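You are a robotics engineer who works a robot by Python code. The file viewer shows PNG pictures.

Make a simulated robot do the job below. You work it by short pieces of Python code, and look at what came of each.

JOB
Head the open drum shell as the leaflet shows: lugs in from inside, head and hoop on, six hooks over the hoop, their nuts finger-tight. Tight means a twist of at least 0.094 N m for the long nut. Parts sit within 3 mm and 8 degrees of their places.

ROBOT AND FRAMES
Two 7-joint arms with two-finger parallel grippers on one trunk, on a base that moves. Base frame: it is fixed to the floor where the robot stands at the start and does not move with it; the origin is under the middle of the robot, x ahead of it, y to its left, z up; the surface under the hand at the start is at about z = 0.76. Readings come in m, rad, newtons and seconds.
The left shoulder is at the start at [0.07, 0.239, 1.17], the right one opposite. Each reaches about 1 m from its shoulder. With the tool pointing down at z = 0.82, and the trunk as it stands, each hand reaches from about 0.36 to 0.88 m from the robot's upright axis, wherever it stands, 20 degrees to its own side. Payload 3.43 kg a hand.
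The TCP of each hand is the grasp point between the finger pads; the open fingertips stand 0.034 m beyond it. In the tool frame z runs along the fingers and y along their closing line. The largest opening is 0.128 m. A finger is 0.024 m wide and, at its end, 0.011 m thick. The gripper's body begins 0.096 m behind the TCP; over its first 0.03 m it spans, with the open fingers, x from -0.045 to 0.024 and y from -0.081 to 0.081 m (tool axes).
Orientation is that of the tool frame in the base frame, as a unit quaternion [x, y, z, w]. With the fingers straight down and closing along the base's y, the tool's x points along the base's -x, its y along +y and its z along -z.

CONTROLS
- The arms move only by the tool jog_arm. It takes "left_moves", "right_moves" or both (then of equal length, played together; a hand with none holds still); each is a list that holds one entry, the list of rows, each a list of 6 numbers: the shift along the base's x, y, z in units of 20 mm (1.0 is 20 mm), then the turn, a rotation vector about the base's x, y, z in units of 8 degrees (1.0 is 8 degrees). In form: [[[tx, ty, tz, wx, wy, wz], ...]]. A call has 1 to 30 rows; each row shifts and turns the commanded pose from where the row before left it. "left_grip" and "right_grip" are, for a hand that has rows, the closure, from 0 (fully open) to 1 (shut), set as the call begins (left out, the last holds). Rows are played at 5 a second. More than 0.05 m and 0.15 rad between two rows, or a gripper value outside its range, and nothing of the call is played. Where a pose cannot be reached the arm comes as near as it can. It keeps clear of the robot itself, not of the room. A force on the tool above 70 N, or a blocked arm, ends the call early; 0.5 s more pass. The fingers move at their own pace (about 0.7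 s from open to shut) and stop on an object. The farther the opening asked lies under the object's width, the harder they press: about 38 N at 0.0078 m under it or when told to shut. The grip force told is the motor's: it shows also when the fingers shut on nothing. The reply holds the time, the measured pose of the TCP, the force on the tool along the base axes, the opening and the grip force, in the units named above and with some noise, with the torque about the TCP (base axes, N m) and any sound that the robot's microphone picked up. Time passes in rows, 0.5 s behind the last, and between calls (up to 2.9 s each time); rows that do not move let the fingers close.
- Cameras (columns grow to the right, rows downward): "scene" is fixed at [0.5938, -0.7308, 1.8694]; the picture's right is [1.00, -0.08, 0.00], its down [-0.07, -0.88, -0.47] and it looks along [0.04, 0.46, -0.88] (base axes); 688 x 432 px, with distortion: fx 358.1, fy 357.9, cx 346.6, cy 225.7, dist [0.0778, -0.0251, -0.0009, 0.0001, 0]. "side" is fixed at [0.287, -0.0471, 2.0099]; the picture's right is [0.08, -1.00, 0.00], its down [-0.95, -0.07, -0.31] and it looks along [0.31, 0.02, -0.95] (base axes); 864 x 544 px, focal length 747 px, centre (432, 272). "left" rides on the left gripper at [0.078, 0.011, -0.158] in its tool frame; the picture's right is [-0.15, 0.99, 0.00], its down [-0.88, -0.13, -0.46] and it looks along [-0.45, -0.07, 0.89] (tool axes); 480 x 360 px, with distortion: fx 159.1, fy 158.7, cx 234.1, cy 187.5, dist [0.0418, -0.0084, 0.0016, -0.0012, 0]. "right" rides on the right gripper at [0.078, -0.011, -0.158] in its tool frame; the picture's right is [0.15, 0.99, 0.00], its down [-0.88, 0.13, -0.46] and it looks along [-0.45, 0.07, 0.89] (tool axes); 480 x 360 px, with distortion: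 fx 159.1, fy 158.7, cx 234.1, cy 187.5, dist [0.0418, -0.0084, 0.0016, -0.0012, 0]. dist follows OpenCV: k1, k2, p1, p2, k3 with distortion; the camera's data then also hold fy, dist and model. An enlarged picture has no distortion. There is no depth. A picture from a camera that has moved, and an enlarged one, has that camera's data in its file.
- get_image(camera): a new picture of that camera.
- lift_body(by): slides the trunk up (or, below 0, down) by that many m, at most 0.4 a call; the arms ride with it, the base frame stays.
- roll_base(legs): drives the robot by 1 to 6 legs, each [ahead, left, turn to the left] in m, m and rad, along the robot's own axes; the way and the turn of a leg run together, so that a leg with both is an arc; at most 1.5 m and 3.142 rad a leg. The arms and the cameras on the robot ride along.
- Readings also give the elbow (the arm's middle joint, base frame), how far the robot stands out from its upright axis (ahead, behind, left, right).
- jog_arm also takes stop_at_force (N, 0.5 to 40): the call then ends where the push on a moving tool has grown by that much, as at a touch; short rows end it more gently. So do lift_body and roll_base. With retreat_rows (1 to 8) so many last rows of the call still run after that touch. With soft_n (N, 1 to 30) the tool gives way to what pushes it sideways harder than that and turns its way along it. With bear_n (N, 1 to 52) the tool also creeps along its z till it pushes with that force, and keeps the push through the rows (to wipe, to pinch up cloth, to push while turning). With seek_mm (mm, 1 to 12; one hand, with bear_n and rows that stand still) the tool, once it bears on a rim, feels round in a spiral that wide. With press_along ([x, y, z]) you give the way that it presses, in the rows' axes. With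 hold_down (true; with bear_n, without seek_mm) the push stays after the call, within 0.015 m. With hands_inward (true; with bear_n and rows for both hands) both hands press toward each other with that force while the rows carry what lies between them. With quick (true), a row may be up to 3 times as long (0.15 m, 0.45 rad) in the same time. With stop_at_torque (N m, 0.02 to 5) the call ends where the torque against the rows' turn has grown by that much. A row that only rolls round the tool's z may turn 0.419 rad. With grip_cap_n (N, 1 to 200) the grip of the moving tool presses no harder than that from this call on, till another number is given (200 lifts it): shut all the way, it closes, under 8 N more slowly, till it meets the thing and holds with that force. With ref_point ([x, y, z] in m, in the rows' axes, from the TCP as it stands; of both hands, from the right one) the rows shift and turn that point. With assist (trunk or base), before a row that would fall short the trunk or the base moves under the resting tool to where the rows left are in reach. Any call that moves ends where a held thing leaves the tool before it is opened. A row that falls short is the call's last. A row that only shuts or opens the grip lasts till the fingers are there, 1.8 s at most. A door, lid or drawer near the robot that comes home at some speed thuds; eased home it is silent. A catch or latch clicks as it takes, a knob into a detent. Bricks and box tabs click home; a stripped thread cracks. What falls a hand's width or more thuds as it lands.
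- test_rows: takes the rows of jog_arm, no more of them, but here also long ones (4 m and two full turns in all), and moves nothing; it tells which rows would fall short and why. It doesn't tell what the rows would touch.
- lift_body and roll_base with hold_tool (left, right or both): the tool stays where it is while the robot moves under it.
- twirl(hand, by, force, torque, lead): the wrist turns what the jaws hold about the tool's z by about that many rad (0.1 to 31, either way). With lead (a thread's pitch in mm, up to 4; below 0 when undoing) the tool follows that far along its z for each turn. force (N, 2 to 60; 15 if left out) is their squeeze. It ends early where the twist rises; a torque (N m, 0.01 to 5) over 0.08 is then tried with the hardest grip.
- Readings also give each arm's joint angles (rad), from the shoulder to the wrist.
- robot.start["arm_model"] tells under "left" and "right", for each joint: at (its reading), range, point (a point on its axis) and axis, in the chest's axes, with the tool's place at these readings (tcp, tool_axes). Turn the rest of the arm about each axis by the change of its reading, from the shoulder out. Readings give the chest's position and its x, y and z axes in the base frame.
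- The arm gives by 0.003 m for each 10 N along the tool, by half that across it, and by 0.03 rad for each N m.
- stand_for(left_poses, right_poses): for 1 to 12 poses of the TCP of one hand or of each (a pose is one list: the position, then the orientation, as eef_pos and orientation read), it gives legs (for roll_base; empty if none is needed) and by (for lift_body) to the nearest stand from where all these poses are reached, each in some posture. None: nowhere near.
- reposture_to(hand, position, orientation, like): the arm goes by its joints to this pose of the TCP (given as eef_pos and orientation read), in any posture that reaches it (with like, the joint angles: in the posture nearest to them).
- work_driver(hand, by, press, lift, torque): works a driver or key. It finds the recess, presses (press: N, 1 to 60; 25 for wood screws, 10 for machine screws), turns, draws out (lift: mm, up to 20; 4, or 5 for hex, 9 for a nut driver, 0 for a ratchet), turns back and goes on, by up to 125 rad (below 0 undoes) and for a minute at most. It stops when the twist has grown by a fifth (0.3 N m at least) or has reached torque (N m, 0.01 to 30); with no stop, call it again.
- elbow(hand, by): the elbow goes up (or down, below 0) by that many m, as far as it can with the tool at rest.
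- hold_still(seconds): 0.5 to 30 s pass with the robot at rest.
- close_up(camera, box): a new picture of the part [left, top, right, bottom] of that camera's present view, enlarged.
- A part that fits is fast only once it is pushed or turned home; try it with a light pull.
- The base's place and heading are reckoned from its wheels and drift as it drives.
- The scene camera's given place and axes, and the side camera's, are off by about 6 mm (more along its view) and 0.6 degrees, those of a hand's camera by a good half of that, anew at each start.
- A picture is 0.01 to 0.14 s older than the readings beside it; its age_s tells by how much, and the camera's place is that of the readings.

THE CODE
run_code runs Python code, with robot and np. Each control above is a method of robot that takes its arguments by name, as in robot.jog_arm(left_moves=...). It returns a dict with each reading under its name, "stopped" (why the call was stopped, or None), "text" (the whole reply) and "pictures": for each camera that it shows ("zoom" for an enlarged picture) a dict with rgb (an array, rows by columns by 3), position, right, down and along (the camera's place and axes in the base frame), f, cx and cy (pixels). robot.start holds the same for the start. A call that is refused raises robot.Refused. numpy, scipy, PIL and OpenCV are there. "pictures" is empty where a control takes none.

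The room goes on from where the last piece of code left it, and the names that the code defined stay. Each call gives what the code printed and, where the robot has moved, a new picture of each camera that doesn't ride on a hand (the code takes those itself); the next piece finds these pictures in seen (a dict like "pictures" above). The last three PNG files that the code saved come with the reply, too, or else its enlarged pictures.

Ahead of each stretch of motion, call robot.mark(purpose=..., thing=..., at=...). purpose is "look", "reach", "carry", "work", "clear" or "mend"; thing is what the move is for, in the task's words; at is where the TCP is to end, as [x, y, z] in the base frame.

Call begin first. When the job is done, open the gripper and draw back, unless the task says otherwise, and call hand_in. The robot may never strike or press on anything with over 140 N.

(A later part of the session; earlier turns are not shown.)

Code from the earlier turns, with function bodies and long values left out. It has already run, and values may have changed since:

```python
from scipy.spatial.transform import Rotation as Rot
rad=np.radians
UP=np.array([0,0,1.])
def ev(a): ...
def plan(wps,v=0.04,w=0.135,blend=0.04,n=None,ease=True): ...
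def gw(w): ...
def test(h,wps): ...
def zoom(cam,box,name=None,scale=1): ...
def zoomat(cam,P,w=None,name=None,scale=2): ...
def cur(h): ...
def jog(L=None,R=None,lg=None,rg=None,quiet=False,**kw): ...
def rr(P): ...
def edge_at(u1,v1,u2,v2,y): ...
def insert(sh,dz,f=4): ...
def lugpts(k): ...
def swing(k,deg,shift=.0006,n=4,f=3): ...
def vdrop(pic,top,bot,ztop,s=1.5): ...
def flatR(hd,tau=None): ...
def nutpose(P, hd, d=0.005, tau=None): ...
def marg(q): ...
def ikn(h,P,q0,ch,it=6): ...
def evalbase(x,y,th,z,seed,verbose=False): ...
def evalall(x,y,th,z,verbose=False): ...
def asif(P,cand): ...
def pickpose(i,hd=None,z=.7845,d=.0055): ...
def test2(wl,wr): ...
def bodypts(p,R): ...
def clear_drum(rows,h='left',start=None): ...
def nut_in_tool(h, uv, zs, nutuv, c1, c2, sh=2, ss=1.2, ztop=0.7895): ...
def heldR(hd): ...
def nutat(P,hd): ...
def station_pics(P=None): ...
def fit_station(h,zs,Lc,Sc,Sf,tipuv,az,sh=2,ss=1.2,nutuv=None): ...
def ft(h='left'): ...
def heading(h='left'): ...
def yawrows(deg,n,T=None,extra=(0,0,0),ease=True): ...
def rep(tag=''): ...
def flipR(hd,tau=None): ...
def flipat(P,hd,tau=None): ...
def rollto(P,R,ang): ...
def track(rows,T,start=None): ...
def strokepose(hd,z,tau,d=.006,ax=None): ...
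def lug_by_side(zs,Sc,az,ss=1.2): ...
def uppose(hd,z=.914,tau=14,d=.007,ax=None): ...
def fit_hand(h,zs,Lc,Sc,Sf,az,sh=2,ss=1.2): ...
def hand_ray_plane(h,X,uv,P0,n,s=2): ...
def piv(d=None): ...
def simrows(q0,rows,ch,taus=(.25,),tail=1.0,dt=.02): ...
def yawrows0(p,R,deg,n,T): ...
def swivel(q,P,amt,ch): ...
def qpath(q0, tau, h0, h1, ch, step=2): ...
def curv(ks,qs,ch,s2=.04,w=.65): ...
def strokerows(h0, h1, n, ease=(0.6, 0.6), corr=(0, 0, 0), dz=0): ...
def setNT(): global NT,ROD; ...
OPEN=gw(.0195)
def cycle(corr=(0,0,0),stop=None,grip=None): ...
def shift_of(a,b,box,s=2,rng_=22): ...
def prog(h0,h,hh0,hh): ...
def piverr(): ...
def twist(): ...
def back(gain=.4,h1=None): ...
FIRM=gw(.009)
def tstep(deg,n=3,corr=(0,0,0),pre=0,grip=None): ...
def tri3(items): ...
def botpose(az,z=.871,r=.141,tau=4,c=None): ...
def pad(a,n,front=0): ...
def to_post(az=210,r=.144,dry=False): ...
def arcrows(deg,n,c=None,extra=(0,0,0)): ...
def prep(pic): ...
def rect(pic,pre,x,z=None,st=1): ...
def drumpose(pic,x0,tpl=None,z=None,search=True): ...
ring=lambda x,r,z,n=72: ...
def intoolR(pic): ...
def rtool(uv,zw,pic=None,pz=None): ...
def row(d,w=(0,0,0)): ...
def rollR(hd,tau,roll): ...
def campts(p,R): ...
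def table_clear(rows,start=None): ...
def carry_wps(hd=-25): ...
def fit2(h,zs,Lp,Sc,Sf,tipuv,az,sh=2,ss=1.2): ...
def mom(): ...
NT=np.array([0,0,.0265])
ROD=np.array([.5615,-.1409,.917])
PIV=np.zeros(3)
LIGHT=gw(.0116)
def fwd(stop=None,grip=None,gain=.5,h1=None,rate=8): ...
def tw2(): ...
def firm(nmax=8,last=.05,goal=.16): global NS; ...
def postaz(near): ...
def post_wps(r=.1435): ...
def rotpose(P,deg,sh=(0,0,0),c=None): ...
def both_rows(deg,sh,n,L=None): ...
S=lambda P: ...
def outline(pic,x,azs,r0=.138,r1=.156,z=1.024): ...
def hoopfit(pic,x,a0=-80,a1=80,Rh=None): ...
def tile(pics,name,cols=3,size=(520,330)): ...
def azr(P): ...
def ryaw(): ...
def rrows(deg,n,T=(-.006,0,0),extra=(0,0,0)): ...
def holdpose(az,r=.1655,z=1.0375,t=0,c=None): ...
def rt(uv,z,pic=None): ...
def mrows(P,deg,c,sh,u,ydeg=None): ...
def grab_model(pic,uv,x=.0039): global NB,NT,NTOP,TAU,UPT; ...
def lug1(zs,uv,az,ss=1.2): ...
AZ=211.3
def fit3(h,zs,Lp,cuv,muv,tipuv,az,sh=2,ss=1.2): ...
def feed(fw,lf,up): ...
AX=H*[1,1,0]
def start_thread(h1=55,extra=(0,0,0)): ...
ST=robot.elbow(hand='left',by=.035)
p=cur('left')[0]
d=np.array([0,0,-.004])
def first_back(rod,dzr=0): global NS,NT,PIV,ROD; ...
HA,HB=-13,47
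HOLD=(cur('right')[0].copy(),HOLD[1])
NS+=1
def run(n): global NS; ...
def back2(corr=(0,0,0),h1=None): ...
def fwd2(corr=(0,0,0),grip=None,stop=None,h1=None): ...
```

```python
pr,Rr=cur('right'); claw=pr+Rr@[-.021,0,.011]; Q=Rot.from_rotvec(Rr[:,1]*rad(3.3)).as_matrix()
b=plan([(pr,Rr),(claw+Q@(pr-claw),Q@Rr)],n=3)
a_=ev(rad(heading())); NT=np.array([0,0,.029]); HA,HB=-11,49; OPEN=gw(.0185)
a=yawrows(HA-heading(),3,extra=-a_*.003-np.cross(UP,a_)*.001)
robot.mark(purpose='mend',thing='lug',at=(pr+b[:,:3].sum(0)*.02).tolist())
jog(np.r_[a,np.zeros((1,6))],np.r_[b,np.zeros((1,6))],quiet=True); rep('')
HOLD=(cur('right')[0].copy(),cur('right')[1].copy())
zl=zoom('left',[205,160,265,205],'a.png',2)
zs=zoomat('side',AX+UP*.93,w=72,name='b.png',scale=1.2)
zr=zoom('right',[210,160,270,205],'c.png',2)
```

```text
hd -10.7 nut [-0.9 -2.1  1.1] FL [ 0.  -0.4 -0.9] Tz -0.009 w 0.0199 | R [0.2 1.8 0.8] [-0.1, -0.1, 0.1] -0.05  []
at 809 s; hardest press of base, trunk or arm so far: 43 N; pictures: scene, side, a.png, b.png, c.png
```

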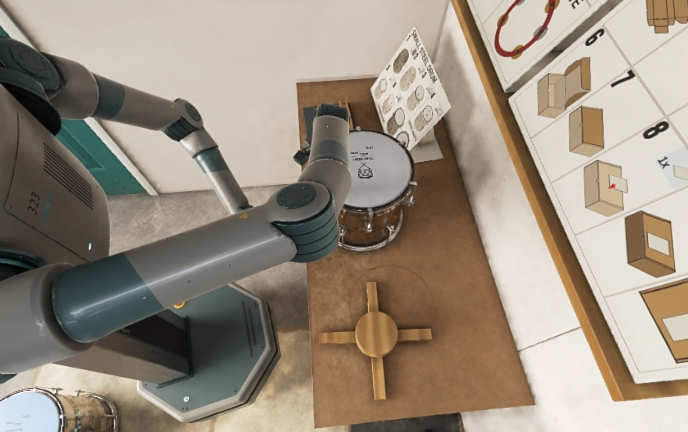

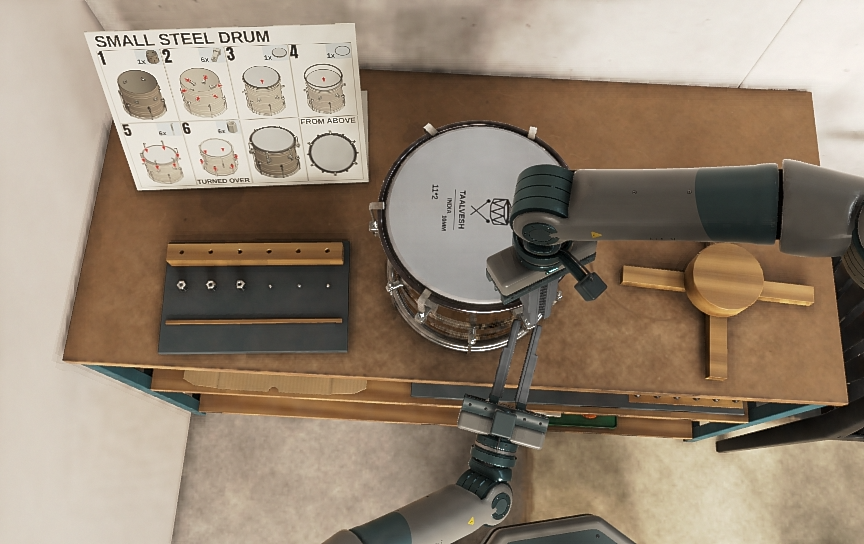

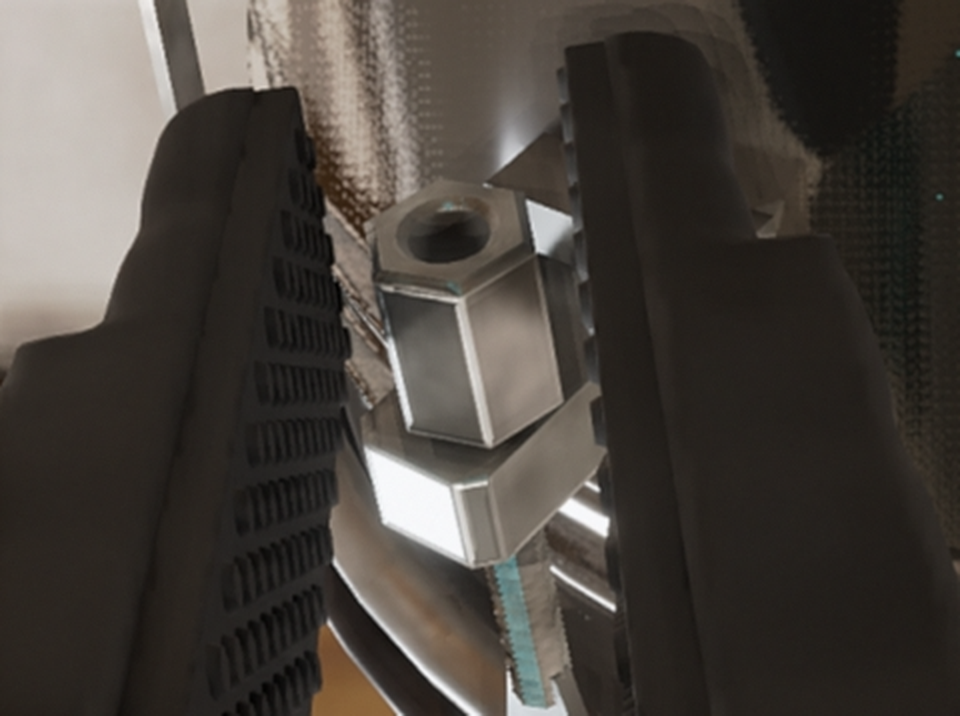

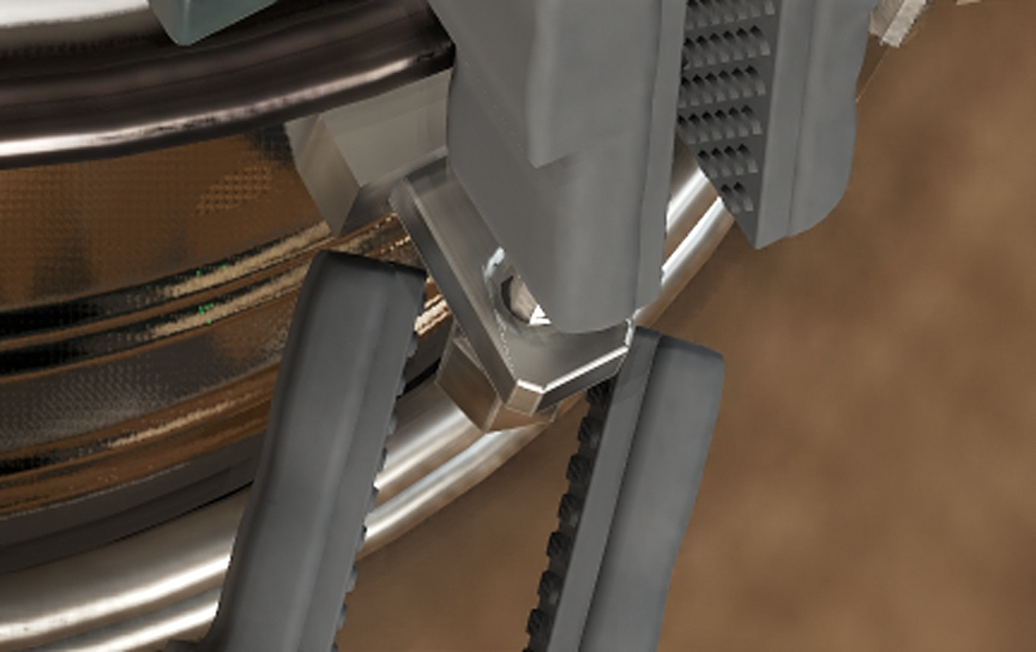

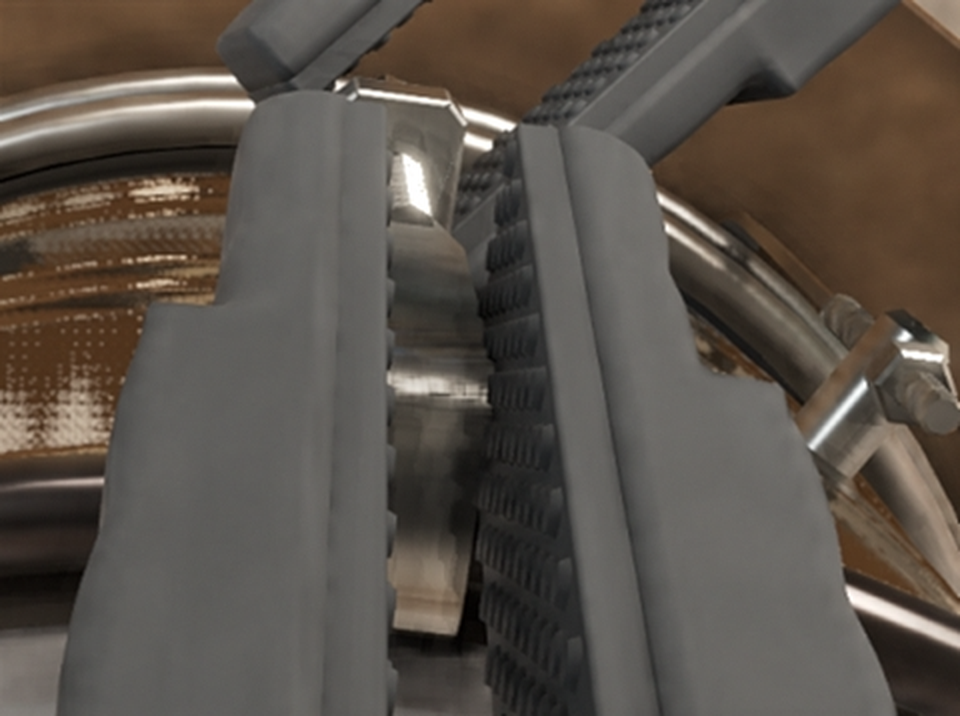

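```python
NT=np.array([0,0,.0275]); a_=ev(rad(heading()))
fwd2(corr=-a_*.001); NS+=1
pics=[]
for i in range(3):
    back2(); pics.append(zoom('left',[205,160,265,205])); fwd2(); NS+=1; pics.append(zoom('left',[205,160,265,205]))
    if 'leant' in ST['text']: break
tile(pics,'a.png',2,(640,480))
zs=zoomat('side',AX+UP*.93,w=72,name='b.png',scale=1.2); print(NS,ST['left_joint angles'])
```

```text
fwd hd 48.9 nut [-3.7 -1.  -0.7] FL [ 3.7 -1.   2. ] Tz 0.021 w 0.0126 | R [ 2.  -1.7 -1.2] [-1.0, 1.3, 1.0] -0.02  []
back hd -10.5 nut [-3.2  0.2  0.8] FL [ 0.6  0.8 -0.2] Tz -0.084 w 0.0189 | R [-0.1  0.1  0.6] [-0.2, -0.5, 0.0] 0.0  []
fwd hd 49.2 nut [-3.9 -2.3  0.7] FL [-0.2 -2.7 -0.1] Tz -0.017 w 0.013 | R [ 1.7 -1.1  0.7] [-0.4, 1.9, 1.6] 0.0  []
back hd -10.9 nut [-4.1 -0.2  0.2] FL [-0.7  0.   0.2] Tz -0.037 w 0.019 | R [ 1.9  0.1 -0.2] [-0.1, 0.4, -0.1] -0.02  []
fwd hd 49.3 nut [-4.1 -0.7  1.1] FL [ 0.3 -0.6  0.3] Tz -0.034 w 0.0128 | R [ 0.7 -0.2  0.6] [0.0, 1.1, -0.5] -0.01  []
back hd -10.6 nut [-3.9 -0.9 -0.4] FL [-0.9 -0.3 -0.2] Tz 0.002 w 0.0189 | R [1.5 0.4 0.1] [-0.6, 0.5, -0.5] -0.07  []
fwd hd 49.2 nut [-4.4 -1.6 -1.4] FL [ 0.3 -0.9  0.3] Tz -0.008 w 0.0129 | R [ 1.8 -0.1  0.3] [-0.5, 1.4, 0.9] -0.01  []
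9 [0.297, -0.028, -1.161, 1.103, -1.522, -1.768, 1.836]
at 826 s; hardest press of base, trunk or arm so far: 43 N; pictures: scene, side, a.png, b.png
```

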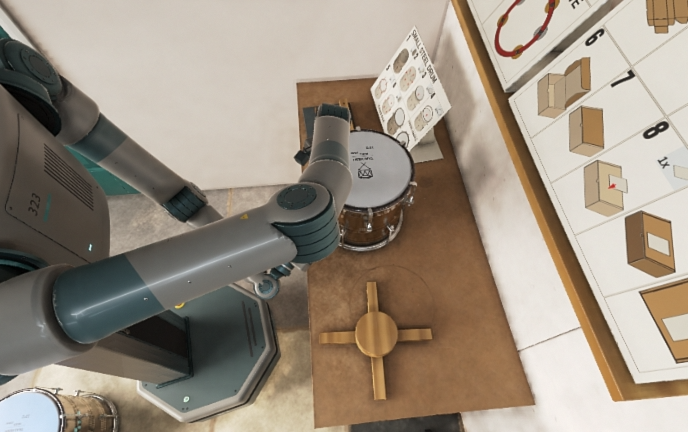

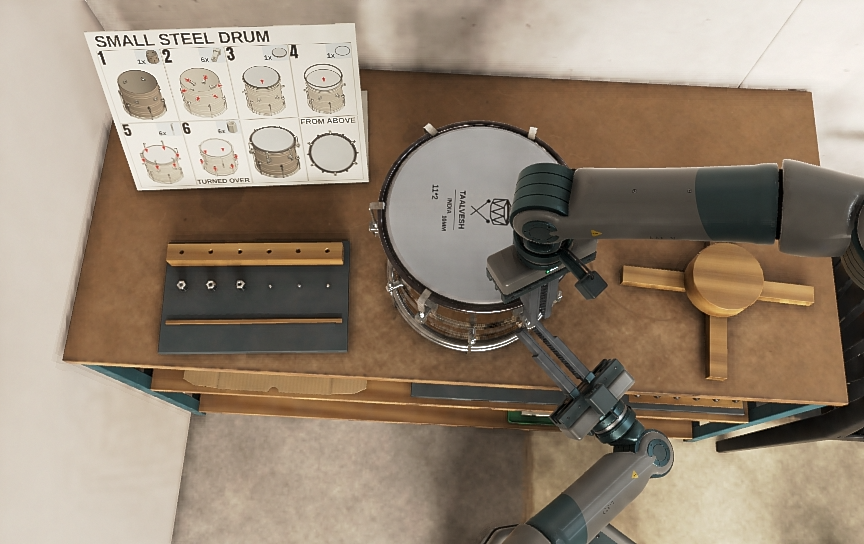

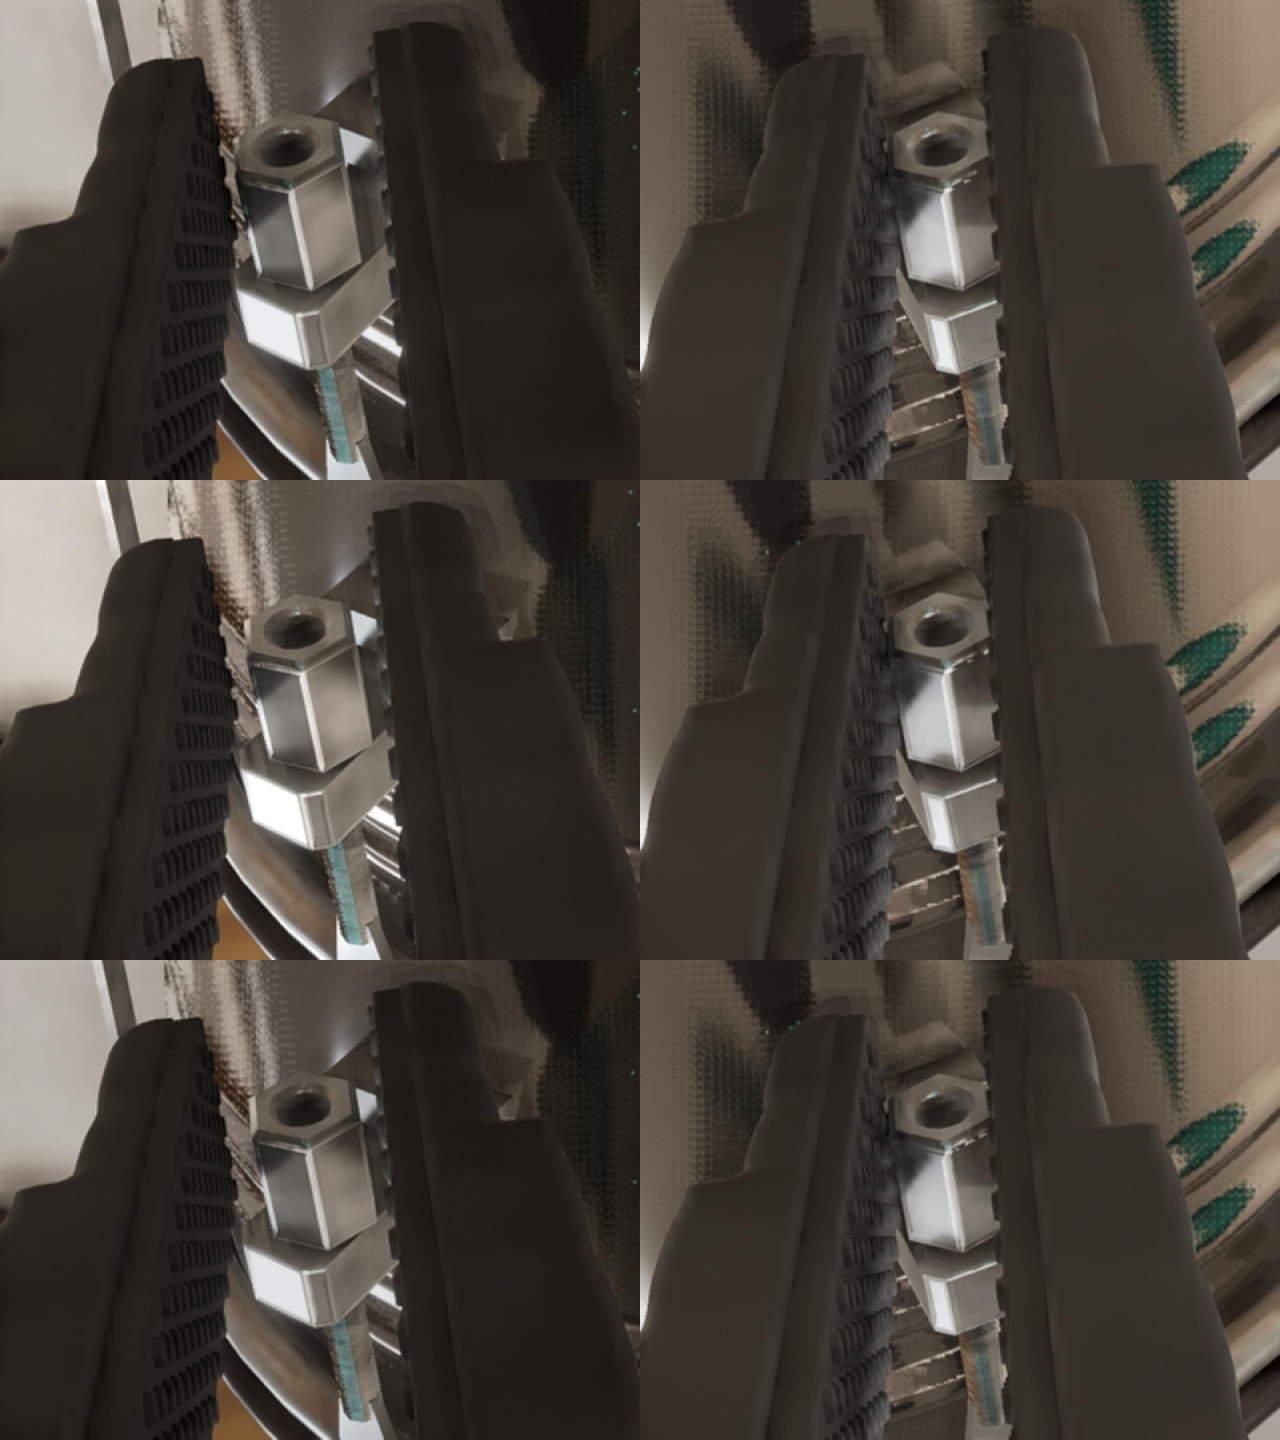

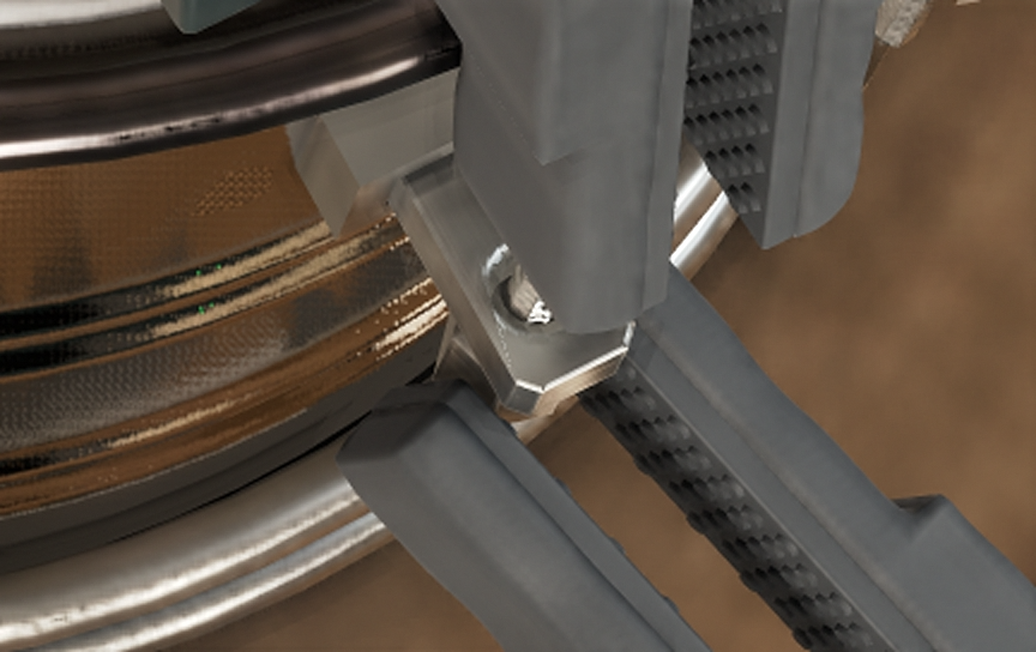

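```python
def run2(n,show=4):
    global NS
    pics=[]
    for i in range(n):
        back2(); pa=zoom('left',[205,160,265,205]); fb=np.linalg.norm(ST['left_ft_force']); s=fwd2(); NS+=1; pics.append((pa,zoom('left',[205,160,265,205])))
        if 'leant' in ST['text'] or s and not('left the tool' in ST['stopped'] and heading()>HB-3): break
        if ST['left_gripper_width']>.0138 or np.linalg.norm(ST['left_ft_force'])>6 or fb>4 or tw2()>.07: break
    print('strokes',NS,ST['left_joint angles'],ST['left_elbow'])
    tile([pics[len(pics)//2][0],pics[len(pics)//2][1],pics[-1][0],pics[-1][1]],'a.png',2,(640,480))
run2(16)
zs=zoomat('side',AX+UP*.93,w=72,name='b.png',scale=1.2)
```

```text
back hd -10.6 nut [-3.6 -1.   0.2] FL [-0.3  0.3 -0.5] Tz 0.044 w 0.019 | R [1.6 0.3 0.2] [-1.0, -0.6, -0.1] 0.05  []
fwd hd 49.4 nut [-3.7 -1.4  0.6] FL [ 4.  -0.9 -0.4] Tz -0.004 w 0.013 | R [ 0.8 -0.2  0.1] [-0.9, 1.3, 0.0] -0.02  []
back hd -10.5 nut [-4.3  1.   2.9] FL [-0.4  0.3 -1.3] Tz -0.006 w 0.019 | R [ 0.  -0.6  1.9] [-0.7, -0.1, -0.4] 0.02  []
fwd hd 49.0 nut [-3.4 -1.   1.7] FL [ 1.7 -1.5  0.4] Tz -0.030 w 0.0132 | R [ 0.8 -1.3 -0.2] [-1.0, 0.6, 0.1] 0.02  []
back hd -10.5 nut [-4.7 -0.7  1.2] FL [ 0.  -0.6 -0.3] Tz 0.026 w 0.0186 | R [-0.4 -0.3  1.2] [-1.4, -0.6, -0.4] 0.04  []
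fwd hd 49.0 nut [-3.1 -1.9  0.5] FL [ 1.   0.1 -0.5] Tz -0.032 w 0.0129 | R [ 1.4 -1.   1.4] [0.4, 1.2, 0.0] -0.02  []
back hd -10.3 nut [-2.7 -1.1  1. ] FL [ 0.7 -0.1 -0.2] Tz -0.001 w 0.0191 | R [-0.5 -0.   1.2] [-0.5, -0.2, -1.3] 0.01  []
fwd hd 49.4 nut [-3.3 -1.4  1. ] FL [ 2.4 -1.2  0.4] Tz 0.009 w 0.0129 | R [ 1.  -1.3 -0.6] [-1.5, 1.5, -0.5] 0.0  []
back hd -10.7 nut [-3.9  0.2  1.9] FL [-0.1 -0.8  0.1] Tz 0.001 w 0.0191 | R [ 0.5 -0.3  0. ] [-1.1, 0.0, -1.0] 0.01  []
fwd hd 48.9 nut [-2.9 -2.2  1.7] FL [2.  0.4 0. ] Tz -0.007 w 0.0126 | R [ 0.3 -0.9 -0.1] [-1.1, 0.8, 0.0] 0.03  []
back hd -10.6 nut [-3.2 -0.6  0.3] FL [0.1 0.1 0.3] Tz -0.013 w 0.0187 | R [1.3 0.6 0.6] [-0.3, -0.4, -0.5] -0.05  []
fwd hd 49.5 nut [-3.4 -1.8  0.4] FL [ 2.3 -0.5 -0.1] Tz -0.005 w 0.0127 | R [ 1.1 -0.8  0.6] [-2.5, 0.6, -0.7] 0.02  []
back hd -10.7 nut [-4.1 -0.1  1.5] FL [-0.6 -0.6  0.3] Tz 0.039 w 0.019 | R [ 0.7 -0.8 -1.1] [-1.1, -0.2, -0.9] 0.01  []
fwd hd 49.1 nut [-3.4 -2.2  0.4] FL [ 1.2 -1.6 -0.7] Tz -0.008 w 0.013 | R [ 0.9 -1.1 -0.2] [-1.2, -0.1, 0.4] 0.04  []
back hd -10.6 nut [-3.7 -1.5  0.5] FL [ 0.7 -0.1  0.2] Tz 0.019 w 0.019 | R [-0.4 -0.5  0.5] [-0.6, 0.1, -1.4] 0.0  []
fwd hd 49.1 nut [-3.1 -1.8  1.2] FL [ 1.1 -1.   0.6] Tz -0.081 w 0.0129 | R [-0.2 -1.9  0.1] [-2.0, 0.9, -0.9] 0.01  []
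back hd -10.5 nut [-3.7 -0.1  1. ] FL [-0.6  0.1 -0.2] Tz -0.010 w 0.0186 | R [ 0.2 -0.9  0. ] [-1.2, -1.0, -0.6] 0.03  []
fwd hd 49.3 nut [-4.  -2.7 -0.2] FL [ 1.  -0.3  1.1] Tz -0.045 w 0.0128 | R [-0.3 -0.7 -0.1] [-1.4, 0.4, -1.9] -0.04  []
back hd -10.4 nut [-3.1  1.5  0.4] FL [ 0.   0.  -0.7] Tz 0.000 w 0.019 | R [ 0.8 -0.4  0.1] [-2.1, -0.9, 0.1] -0.04  []
fwd hd 49.0 nut [-1.6 -2.8  0.8] FL [ 0.8 -1.6  0.3] Tz -0.006 w 0.0127 | R [ 0.2 -0.9  0.4] [-0.9, -0.7, -1.0] -0.02  []
back hd -10.6 nut [-3.4  0.5 -0.5] FL [-0.2  0.1  0.1] Tz 0.018 w 0.0187 | R [ 0.8  0.1 -0.4] [-1.9, -0.9, -0.3] 0.06  []
fwd hd 49.1 nut [-3.7 -1.   1.3] FL [ 1.2 -0.8  0.5] Tz -0.032 w 0.0131 | R [ 0.5 -2.7 -0.6] [-2.1, 1.0, -2.6] 0.01  []
back hd -10.6 nut [-1.5  1.2  0.9] FL [-0.3 -0.2 -0.4] Tz -0.003 w 0.0189 | R [-0.2 -0.7 -0.4] [-1.5, -1.1, -2.4] 0.0  []
fwd hd 49.5 nut [-3.3 -2.4  1.7] FL [3.3 0.7 0.5] Tz -0.015 w 0.0128 | R [ 0.6 -1.  -0.6] [-2.6, 0.3, -2.6] 0.04  []
back hd -10.5 nut [-3.5  0.5  1. ] FL [-0.6 -0.3  0.4] Tz 0.011 w 0.0188 | R [ 0.9  0.1 -1.4] [-0.4, -0.6, -2.8] 0.0  []
fwd hd 49.4 nut [-2.6 -1.5  0.8] FL [ 1.2 -2.8  0.7] Tz -0.038 w 0.0127 | R [ 1.1 -0.4 -1.6] [-1.6, 1.0, -4.4] 0.01  []
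back hd -10.7 nut [-3.3 -0.2  2.1] FL [ 0.2  0.8 -0.8] Tz 0.008 w 0.0189 | R [ 1.  -0.1 -1.5] [-0.7, -2.2, -3.3] 0.02  []
fwd hd 49.0 nut [-2.8 -1.3  1.3] FL [ 3.6 -1.   0.9] Tz -0.021 w 0.0131 | R [ 1.1 -0.2 -1.6] [-2.0, 2.2, -3.0] 0.0  []
back hd -10.6 nut [-2.3  1.4 -0.1] FL [ 0.  -0.1 -0.6] Tz 0.003 w 0.0191 | R [ 1.1 -0.2 -1.6] [-1.1, -1.8, -3.2] -0.01  []
fwd hd 49.0 nut [-2.7 -1.6 -0.4] FL [ 2.3 -1.9 -0.6] Tz -0.061 w 0.0129 | R [ 1.1 -0.2 -1.7] [-1.7, 1.6, -2.8] 0.01  []
back hd -10.5 nut [-2.7  0.5  0.3] FL [ 0.2  0.5 -0.3] Tz -0.014 w 0.0188 | R [ 1.  -0.1 -1.6] [-0.8, -1.9, -2.2] 0.0  []
fwd hd 49.4 nut [-2.3 -1.4  1.2] FL [ 2.1 -2.5  0.5] Tz -0.055 w 0.0131 | R [ 0.9  0.2 -1.8] [-1.4, 2.3, -3.6] 0.07  []
strokes 25 [0.271, -0.044, -1.1, 1.093, -1.583, -1.728, 1.84] [0.1703, -0.1516, 0.9786]
at 904 s; hardest press of base, trunk or arm so far: 43 N; pictures: scene, side, a.png, b.png
```

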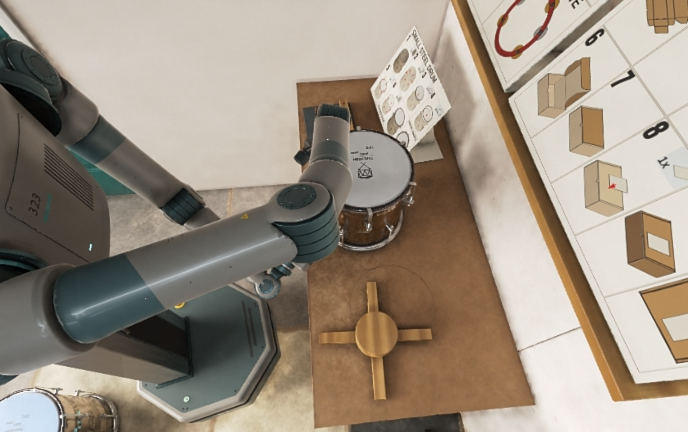

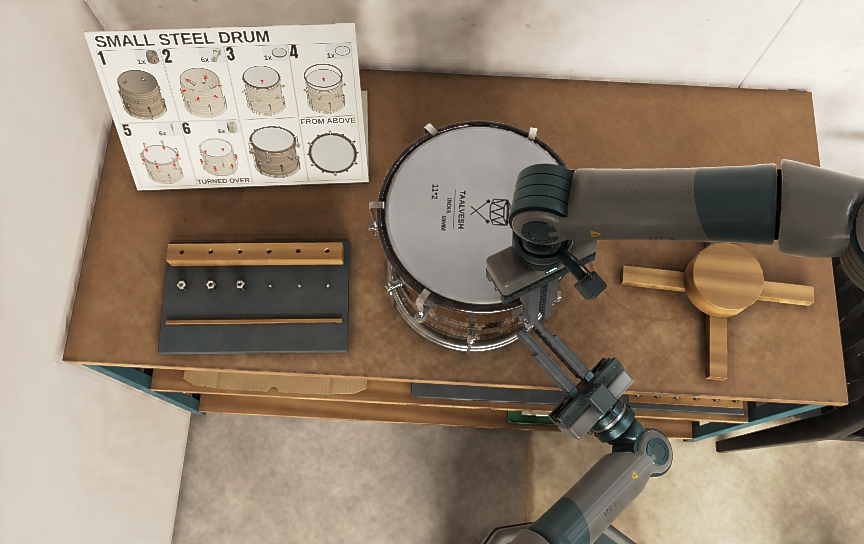

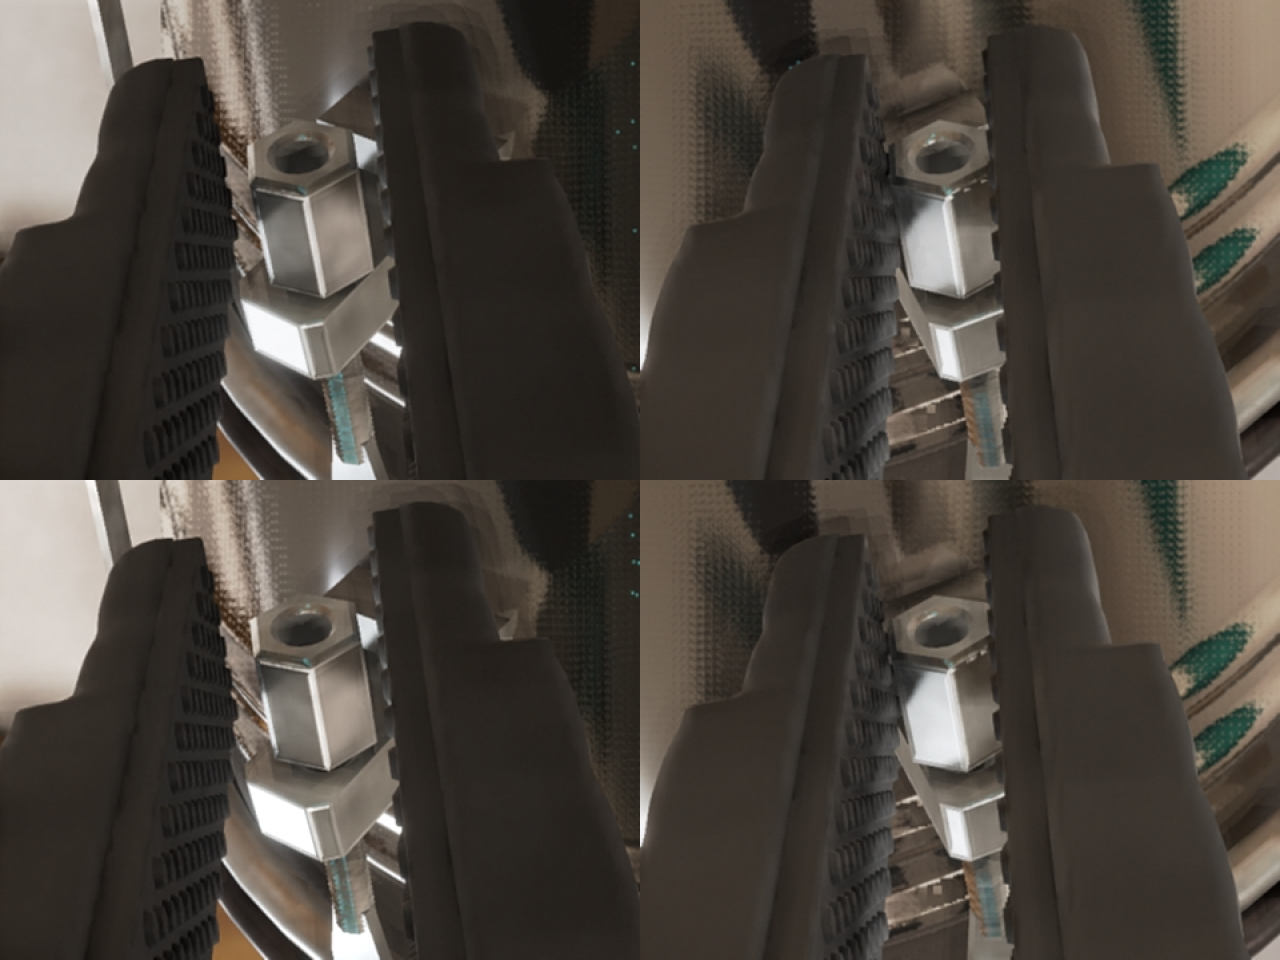

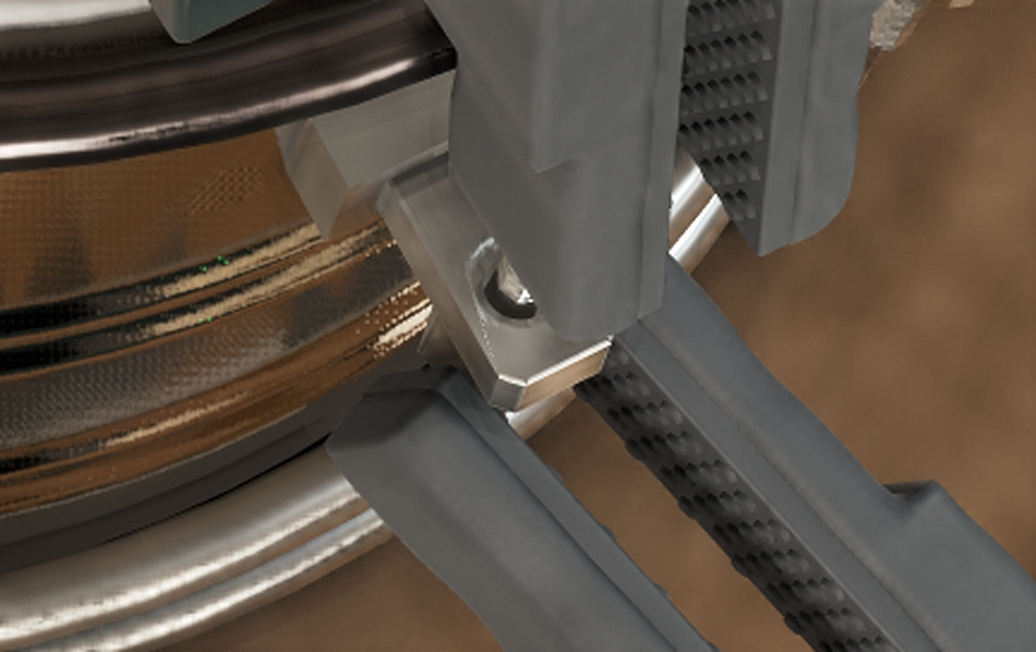

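```python
def firm2(nmax=8,last=.05,goal=.165):
    global NS
    for i in range(nmax):
        back2(); NS+=1
        if last<.10:
            s=fwd2(stop=.3,grip=FIRM); last=tw2(); print('   twist %.3f'%last)
            if s or last>goal or 'leant' in ST['text']: break
        else:
            tstep(30,n=4,pre=1); last=tw2()
            if ST['stopped'] or last>goal: break
            tstep(HB-heading(),n=4); last=tw2()
            if ST['stopped'] or last>goal or 'leant' in ST['text']: break
        if ST['left_gripper_width']>.0136: break
    print('strokes',NS,'twist %.3f'%last); return last
last=firm2(7)
zl=zoom('left',[205,160,265,205],'a.png',2)
zs=zoomat('side',AX+UP*.93,w=72,name='b.png',scale=1.2)
```

```text
back hd -10.8 nut [-1.7  0.8  0.6] FL [-0.6  0.7 -0.7] Tz -0.025 w 0.0181 | R [ 0.9  0.2 -1.7] [-1.6, -0.7, -2.8] -0.02  []
fwd hd 49.2 nut [-2.1 -0.3 -0.3] FL [ 3.4 -0.6  0.3] Tz -0.091 w 0.0122 | R [ 0.8  0.5 -1.7] [-2.0, 1.8, -3.1] 0.06  []
   twist 0.075
back hd -10.7 nut [-1.5  1.2  0.8] FL [-0.4 -0.1  0.6] Tz -0.005 w 0.0186 | R [ 0.7  0.5 -1.8] [-2.3, 0.5, -4.8] 0.05  []
fwd hd 48.8 nut [-2.1 -0.7 -0. ] FL [ 3.5 -1.4  0.1] Tz -0.066 w 0.0122 | R [ 0.8  0.5 -1.8] [-2.4, 2.3, -4.0] 0.07  []
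   twist 0.068
back hd -10.5 nut [-2.3  0.7  0.8] FL [-0.2 -0.7 -0.3] Tz 0.029 w 0.0183 | R [ 0.8  0.5 -1.8] [-2.0, 0.6, -3.8] 0.02  []
fwd hd 48.8 nut [-2.3 -1.4 -0.2] FL [ 1.1 -1.7 -0.8] Tz -0.098 w 0.0124 | R [ 0.7  0.6 -1.9] [-3.3, 2.1, -3.9] 0.04  []
   twist 0.069
back hd -10.7 nut [-3.7 -0.3 -1.1] FL [ 0.  -0.3 -0.4] Tz 0.018 w 0.0185 | R [ 0.7  0.5 -1.9] [-2.4, 0.5, -3.4] -0.01  []
fwd hd 49.1 nut [-1.6 -1.2  0. ] FL [ 2.7 -4.5 -1.4] Tz -0.128 w 0.0124 | R [-0.5 -0.5 -0.8] [-2.6, 2.5, -3.8] 0.04  []
   twist 0.084
back hd -10.7 nut [-2.9  1.1 -0.3] FL [-1.1  0.1 -0.7] Tz -0.017 w 0.0183 | R [-0.5 -0.7 -0.8] [-2.4, 0.8, -3.2] 0.03  []
fwd hd 49.2 nut [-4.  -1.  -1.5] FL [ 1.  -4.6  0.9] Tz -0.140 w 0.0123 | R [-0.6 -0.6 -0.8] [-2.3, 2.5, -3.7] 0.09  []
   twist 0.115
back hd -10.5 nut [-1.3  1.3  1.5] FL [-0.2  0.2  0.5] Tz -0.004 w 0.0185 | R [-0.5 -0.7 -0.8] [-2.8, 0.5, -5.2] 0.03  []
hd 19.0 twist L 0.202 R 0.000 F [ 0.87 -3.22 -0.21] [-2.38, 1.91, -4.31] w 0.014 23.5  []
hd 49.3 twist L 0.077 R 0.020 F [ 0.29 -3.88 -0.22] [-3.2, 3.92, -4.43] w 0.0123 17.3  []
back hd -10.7 nut [-2.1  0.1  2.1] FL [-0.2 -0.8 -0.5] Tz 0.042 w 0.0184 | R [-0.6 -0.6 -0.8] [-1.9, 1.3, -4.1] 0.06  []
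fwd hd 49.2 nut [-2.1 -1.3  0.4] FL [ 0.8 -5.4  3.5] Tz -0.051 w 0.0126 | R [-0.7 -0.5 -0.9] [-3.3, 4.1, -4.5] 0.07  []
   twist 0.060
strokes 32 twist 0.060
at 938 s; hardest press of base, trunk or arm so far: 43 N; pictures: scene, side, a.png, b.png
```

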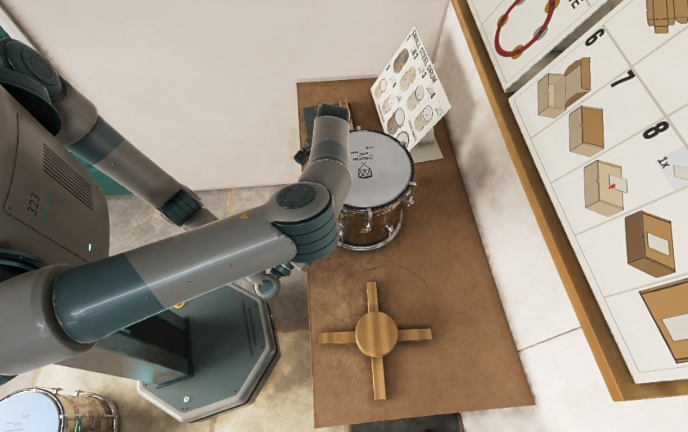

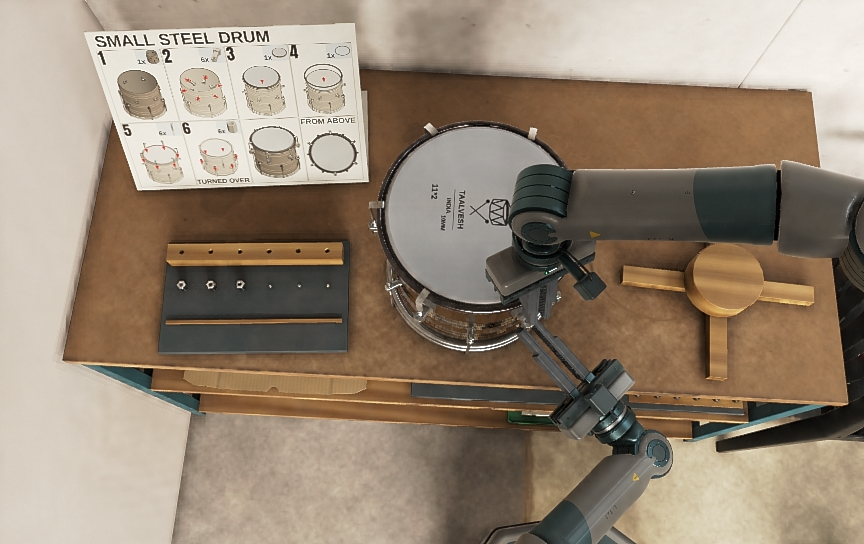

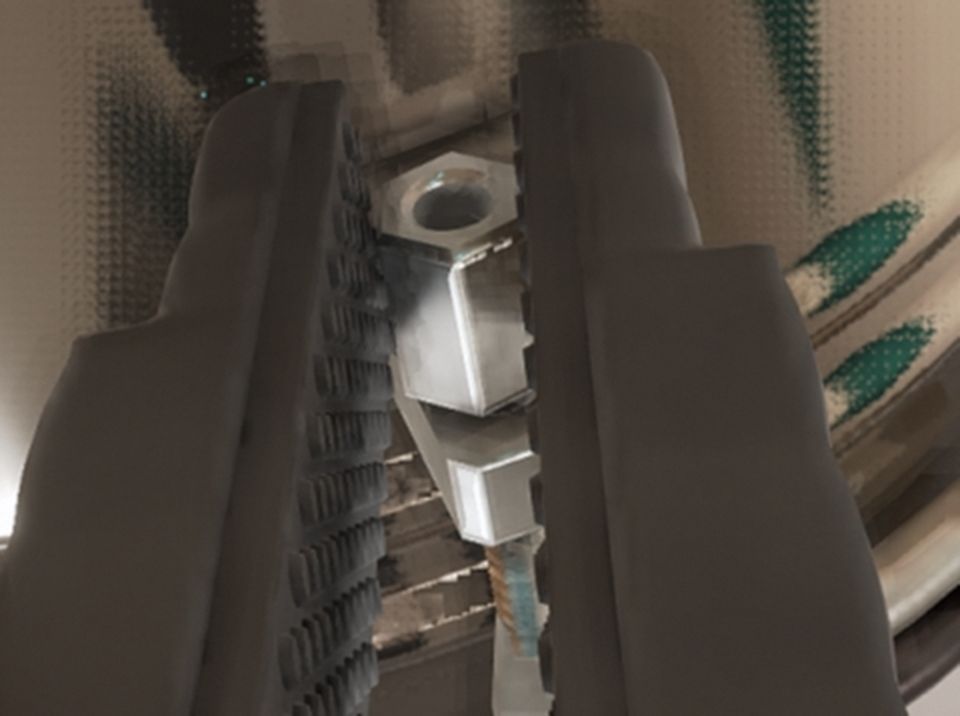

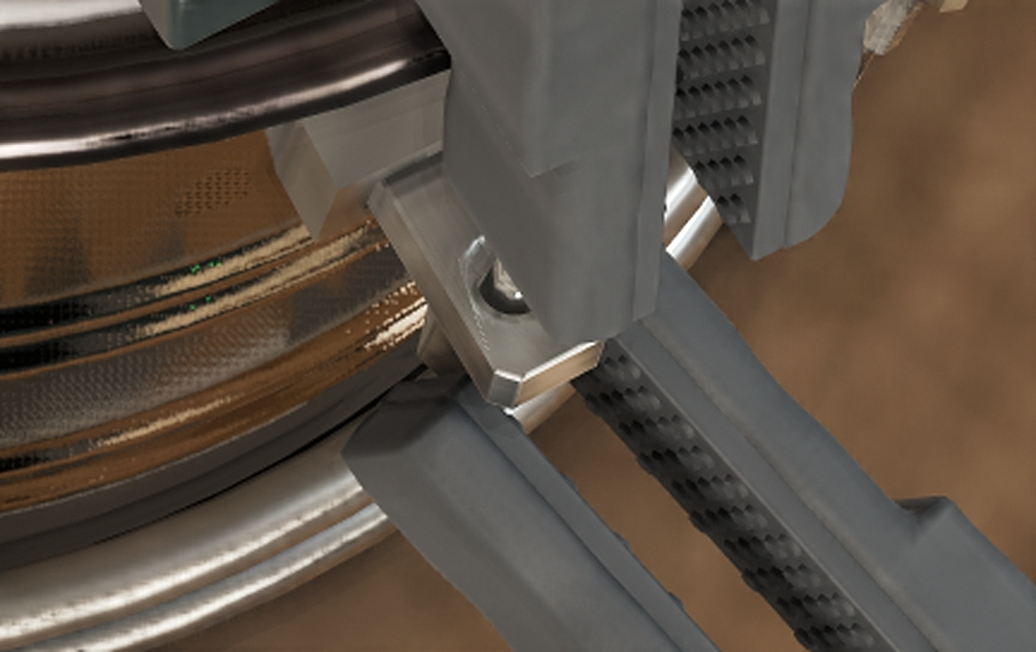

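```python
a_=ev(rad(heading())); F=np.array(ST['left_ft_force'])
d=a_*.0045+np.r_[F[:2],0]/2500*.7+UP*.0005; print(d, test('left',[rotpose((cur('left')[0]+d,cur('left')[1]),11,c=AX)]))
robot.mark(purpose='work',thing='nut',at=(cur('left')[0]+d).tolist())
jog(L=[row(d*.5),row(d*.5)],lg=OPEN,quiet=True); rep('in')
NT=np.array([0,0,.0260])
zl0=zoom('left',[205,160,265,205],'a.png',2)
tstep(10,n=3,pre=2,grip=gw(.005)); print(ST['left_joint angles'],[l for l in ST['text'].split('\n') if 'leant' in l or 'short' in l])
zl=zoom('left',[205,160,265,205],'b.png',2)
zs=zoomat('side',AX+UP*.93,w=72,name='c.png',scale=1.2)
```

```text
[0.0032 0.0019 0.0005] every row is in reach
in hd 49.1 nut [-0.4  2.3  1.8] FL [ 0.1  1.4 -0.2] Tz -0.042 w 0.0184 | R [-0.7 -0.5 -0.9] [-3.6, 2.4, -4.1] 0.02  []
hd 59.2 twist L 0.271 R 0.210 F [-1.03  1.51  1.95] [-2.38, 1.91, -4.07] w 0.0129 29.8  []
[0.401, -0.126, -1.218, 0.899, -1.368, -1.941, 1.887] []
at 941 s; hardest press of base, trunk or arm so far: 43 N; pictures: scene, side, a.png, b.png, c.png
```

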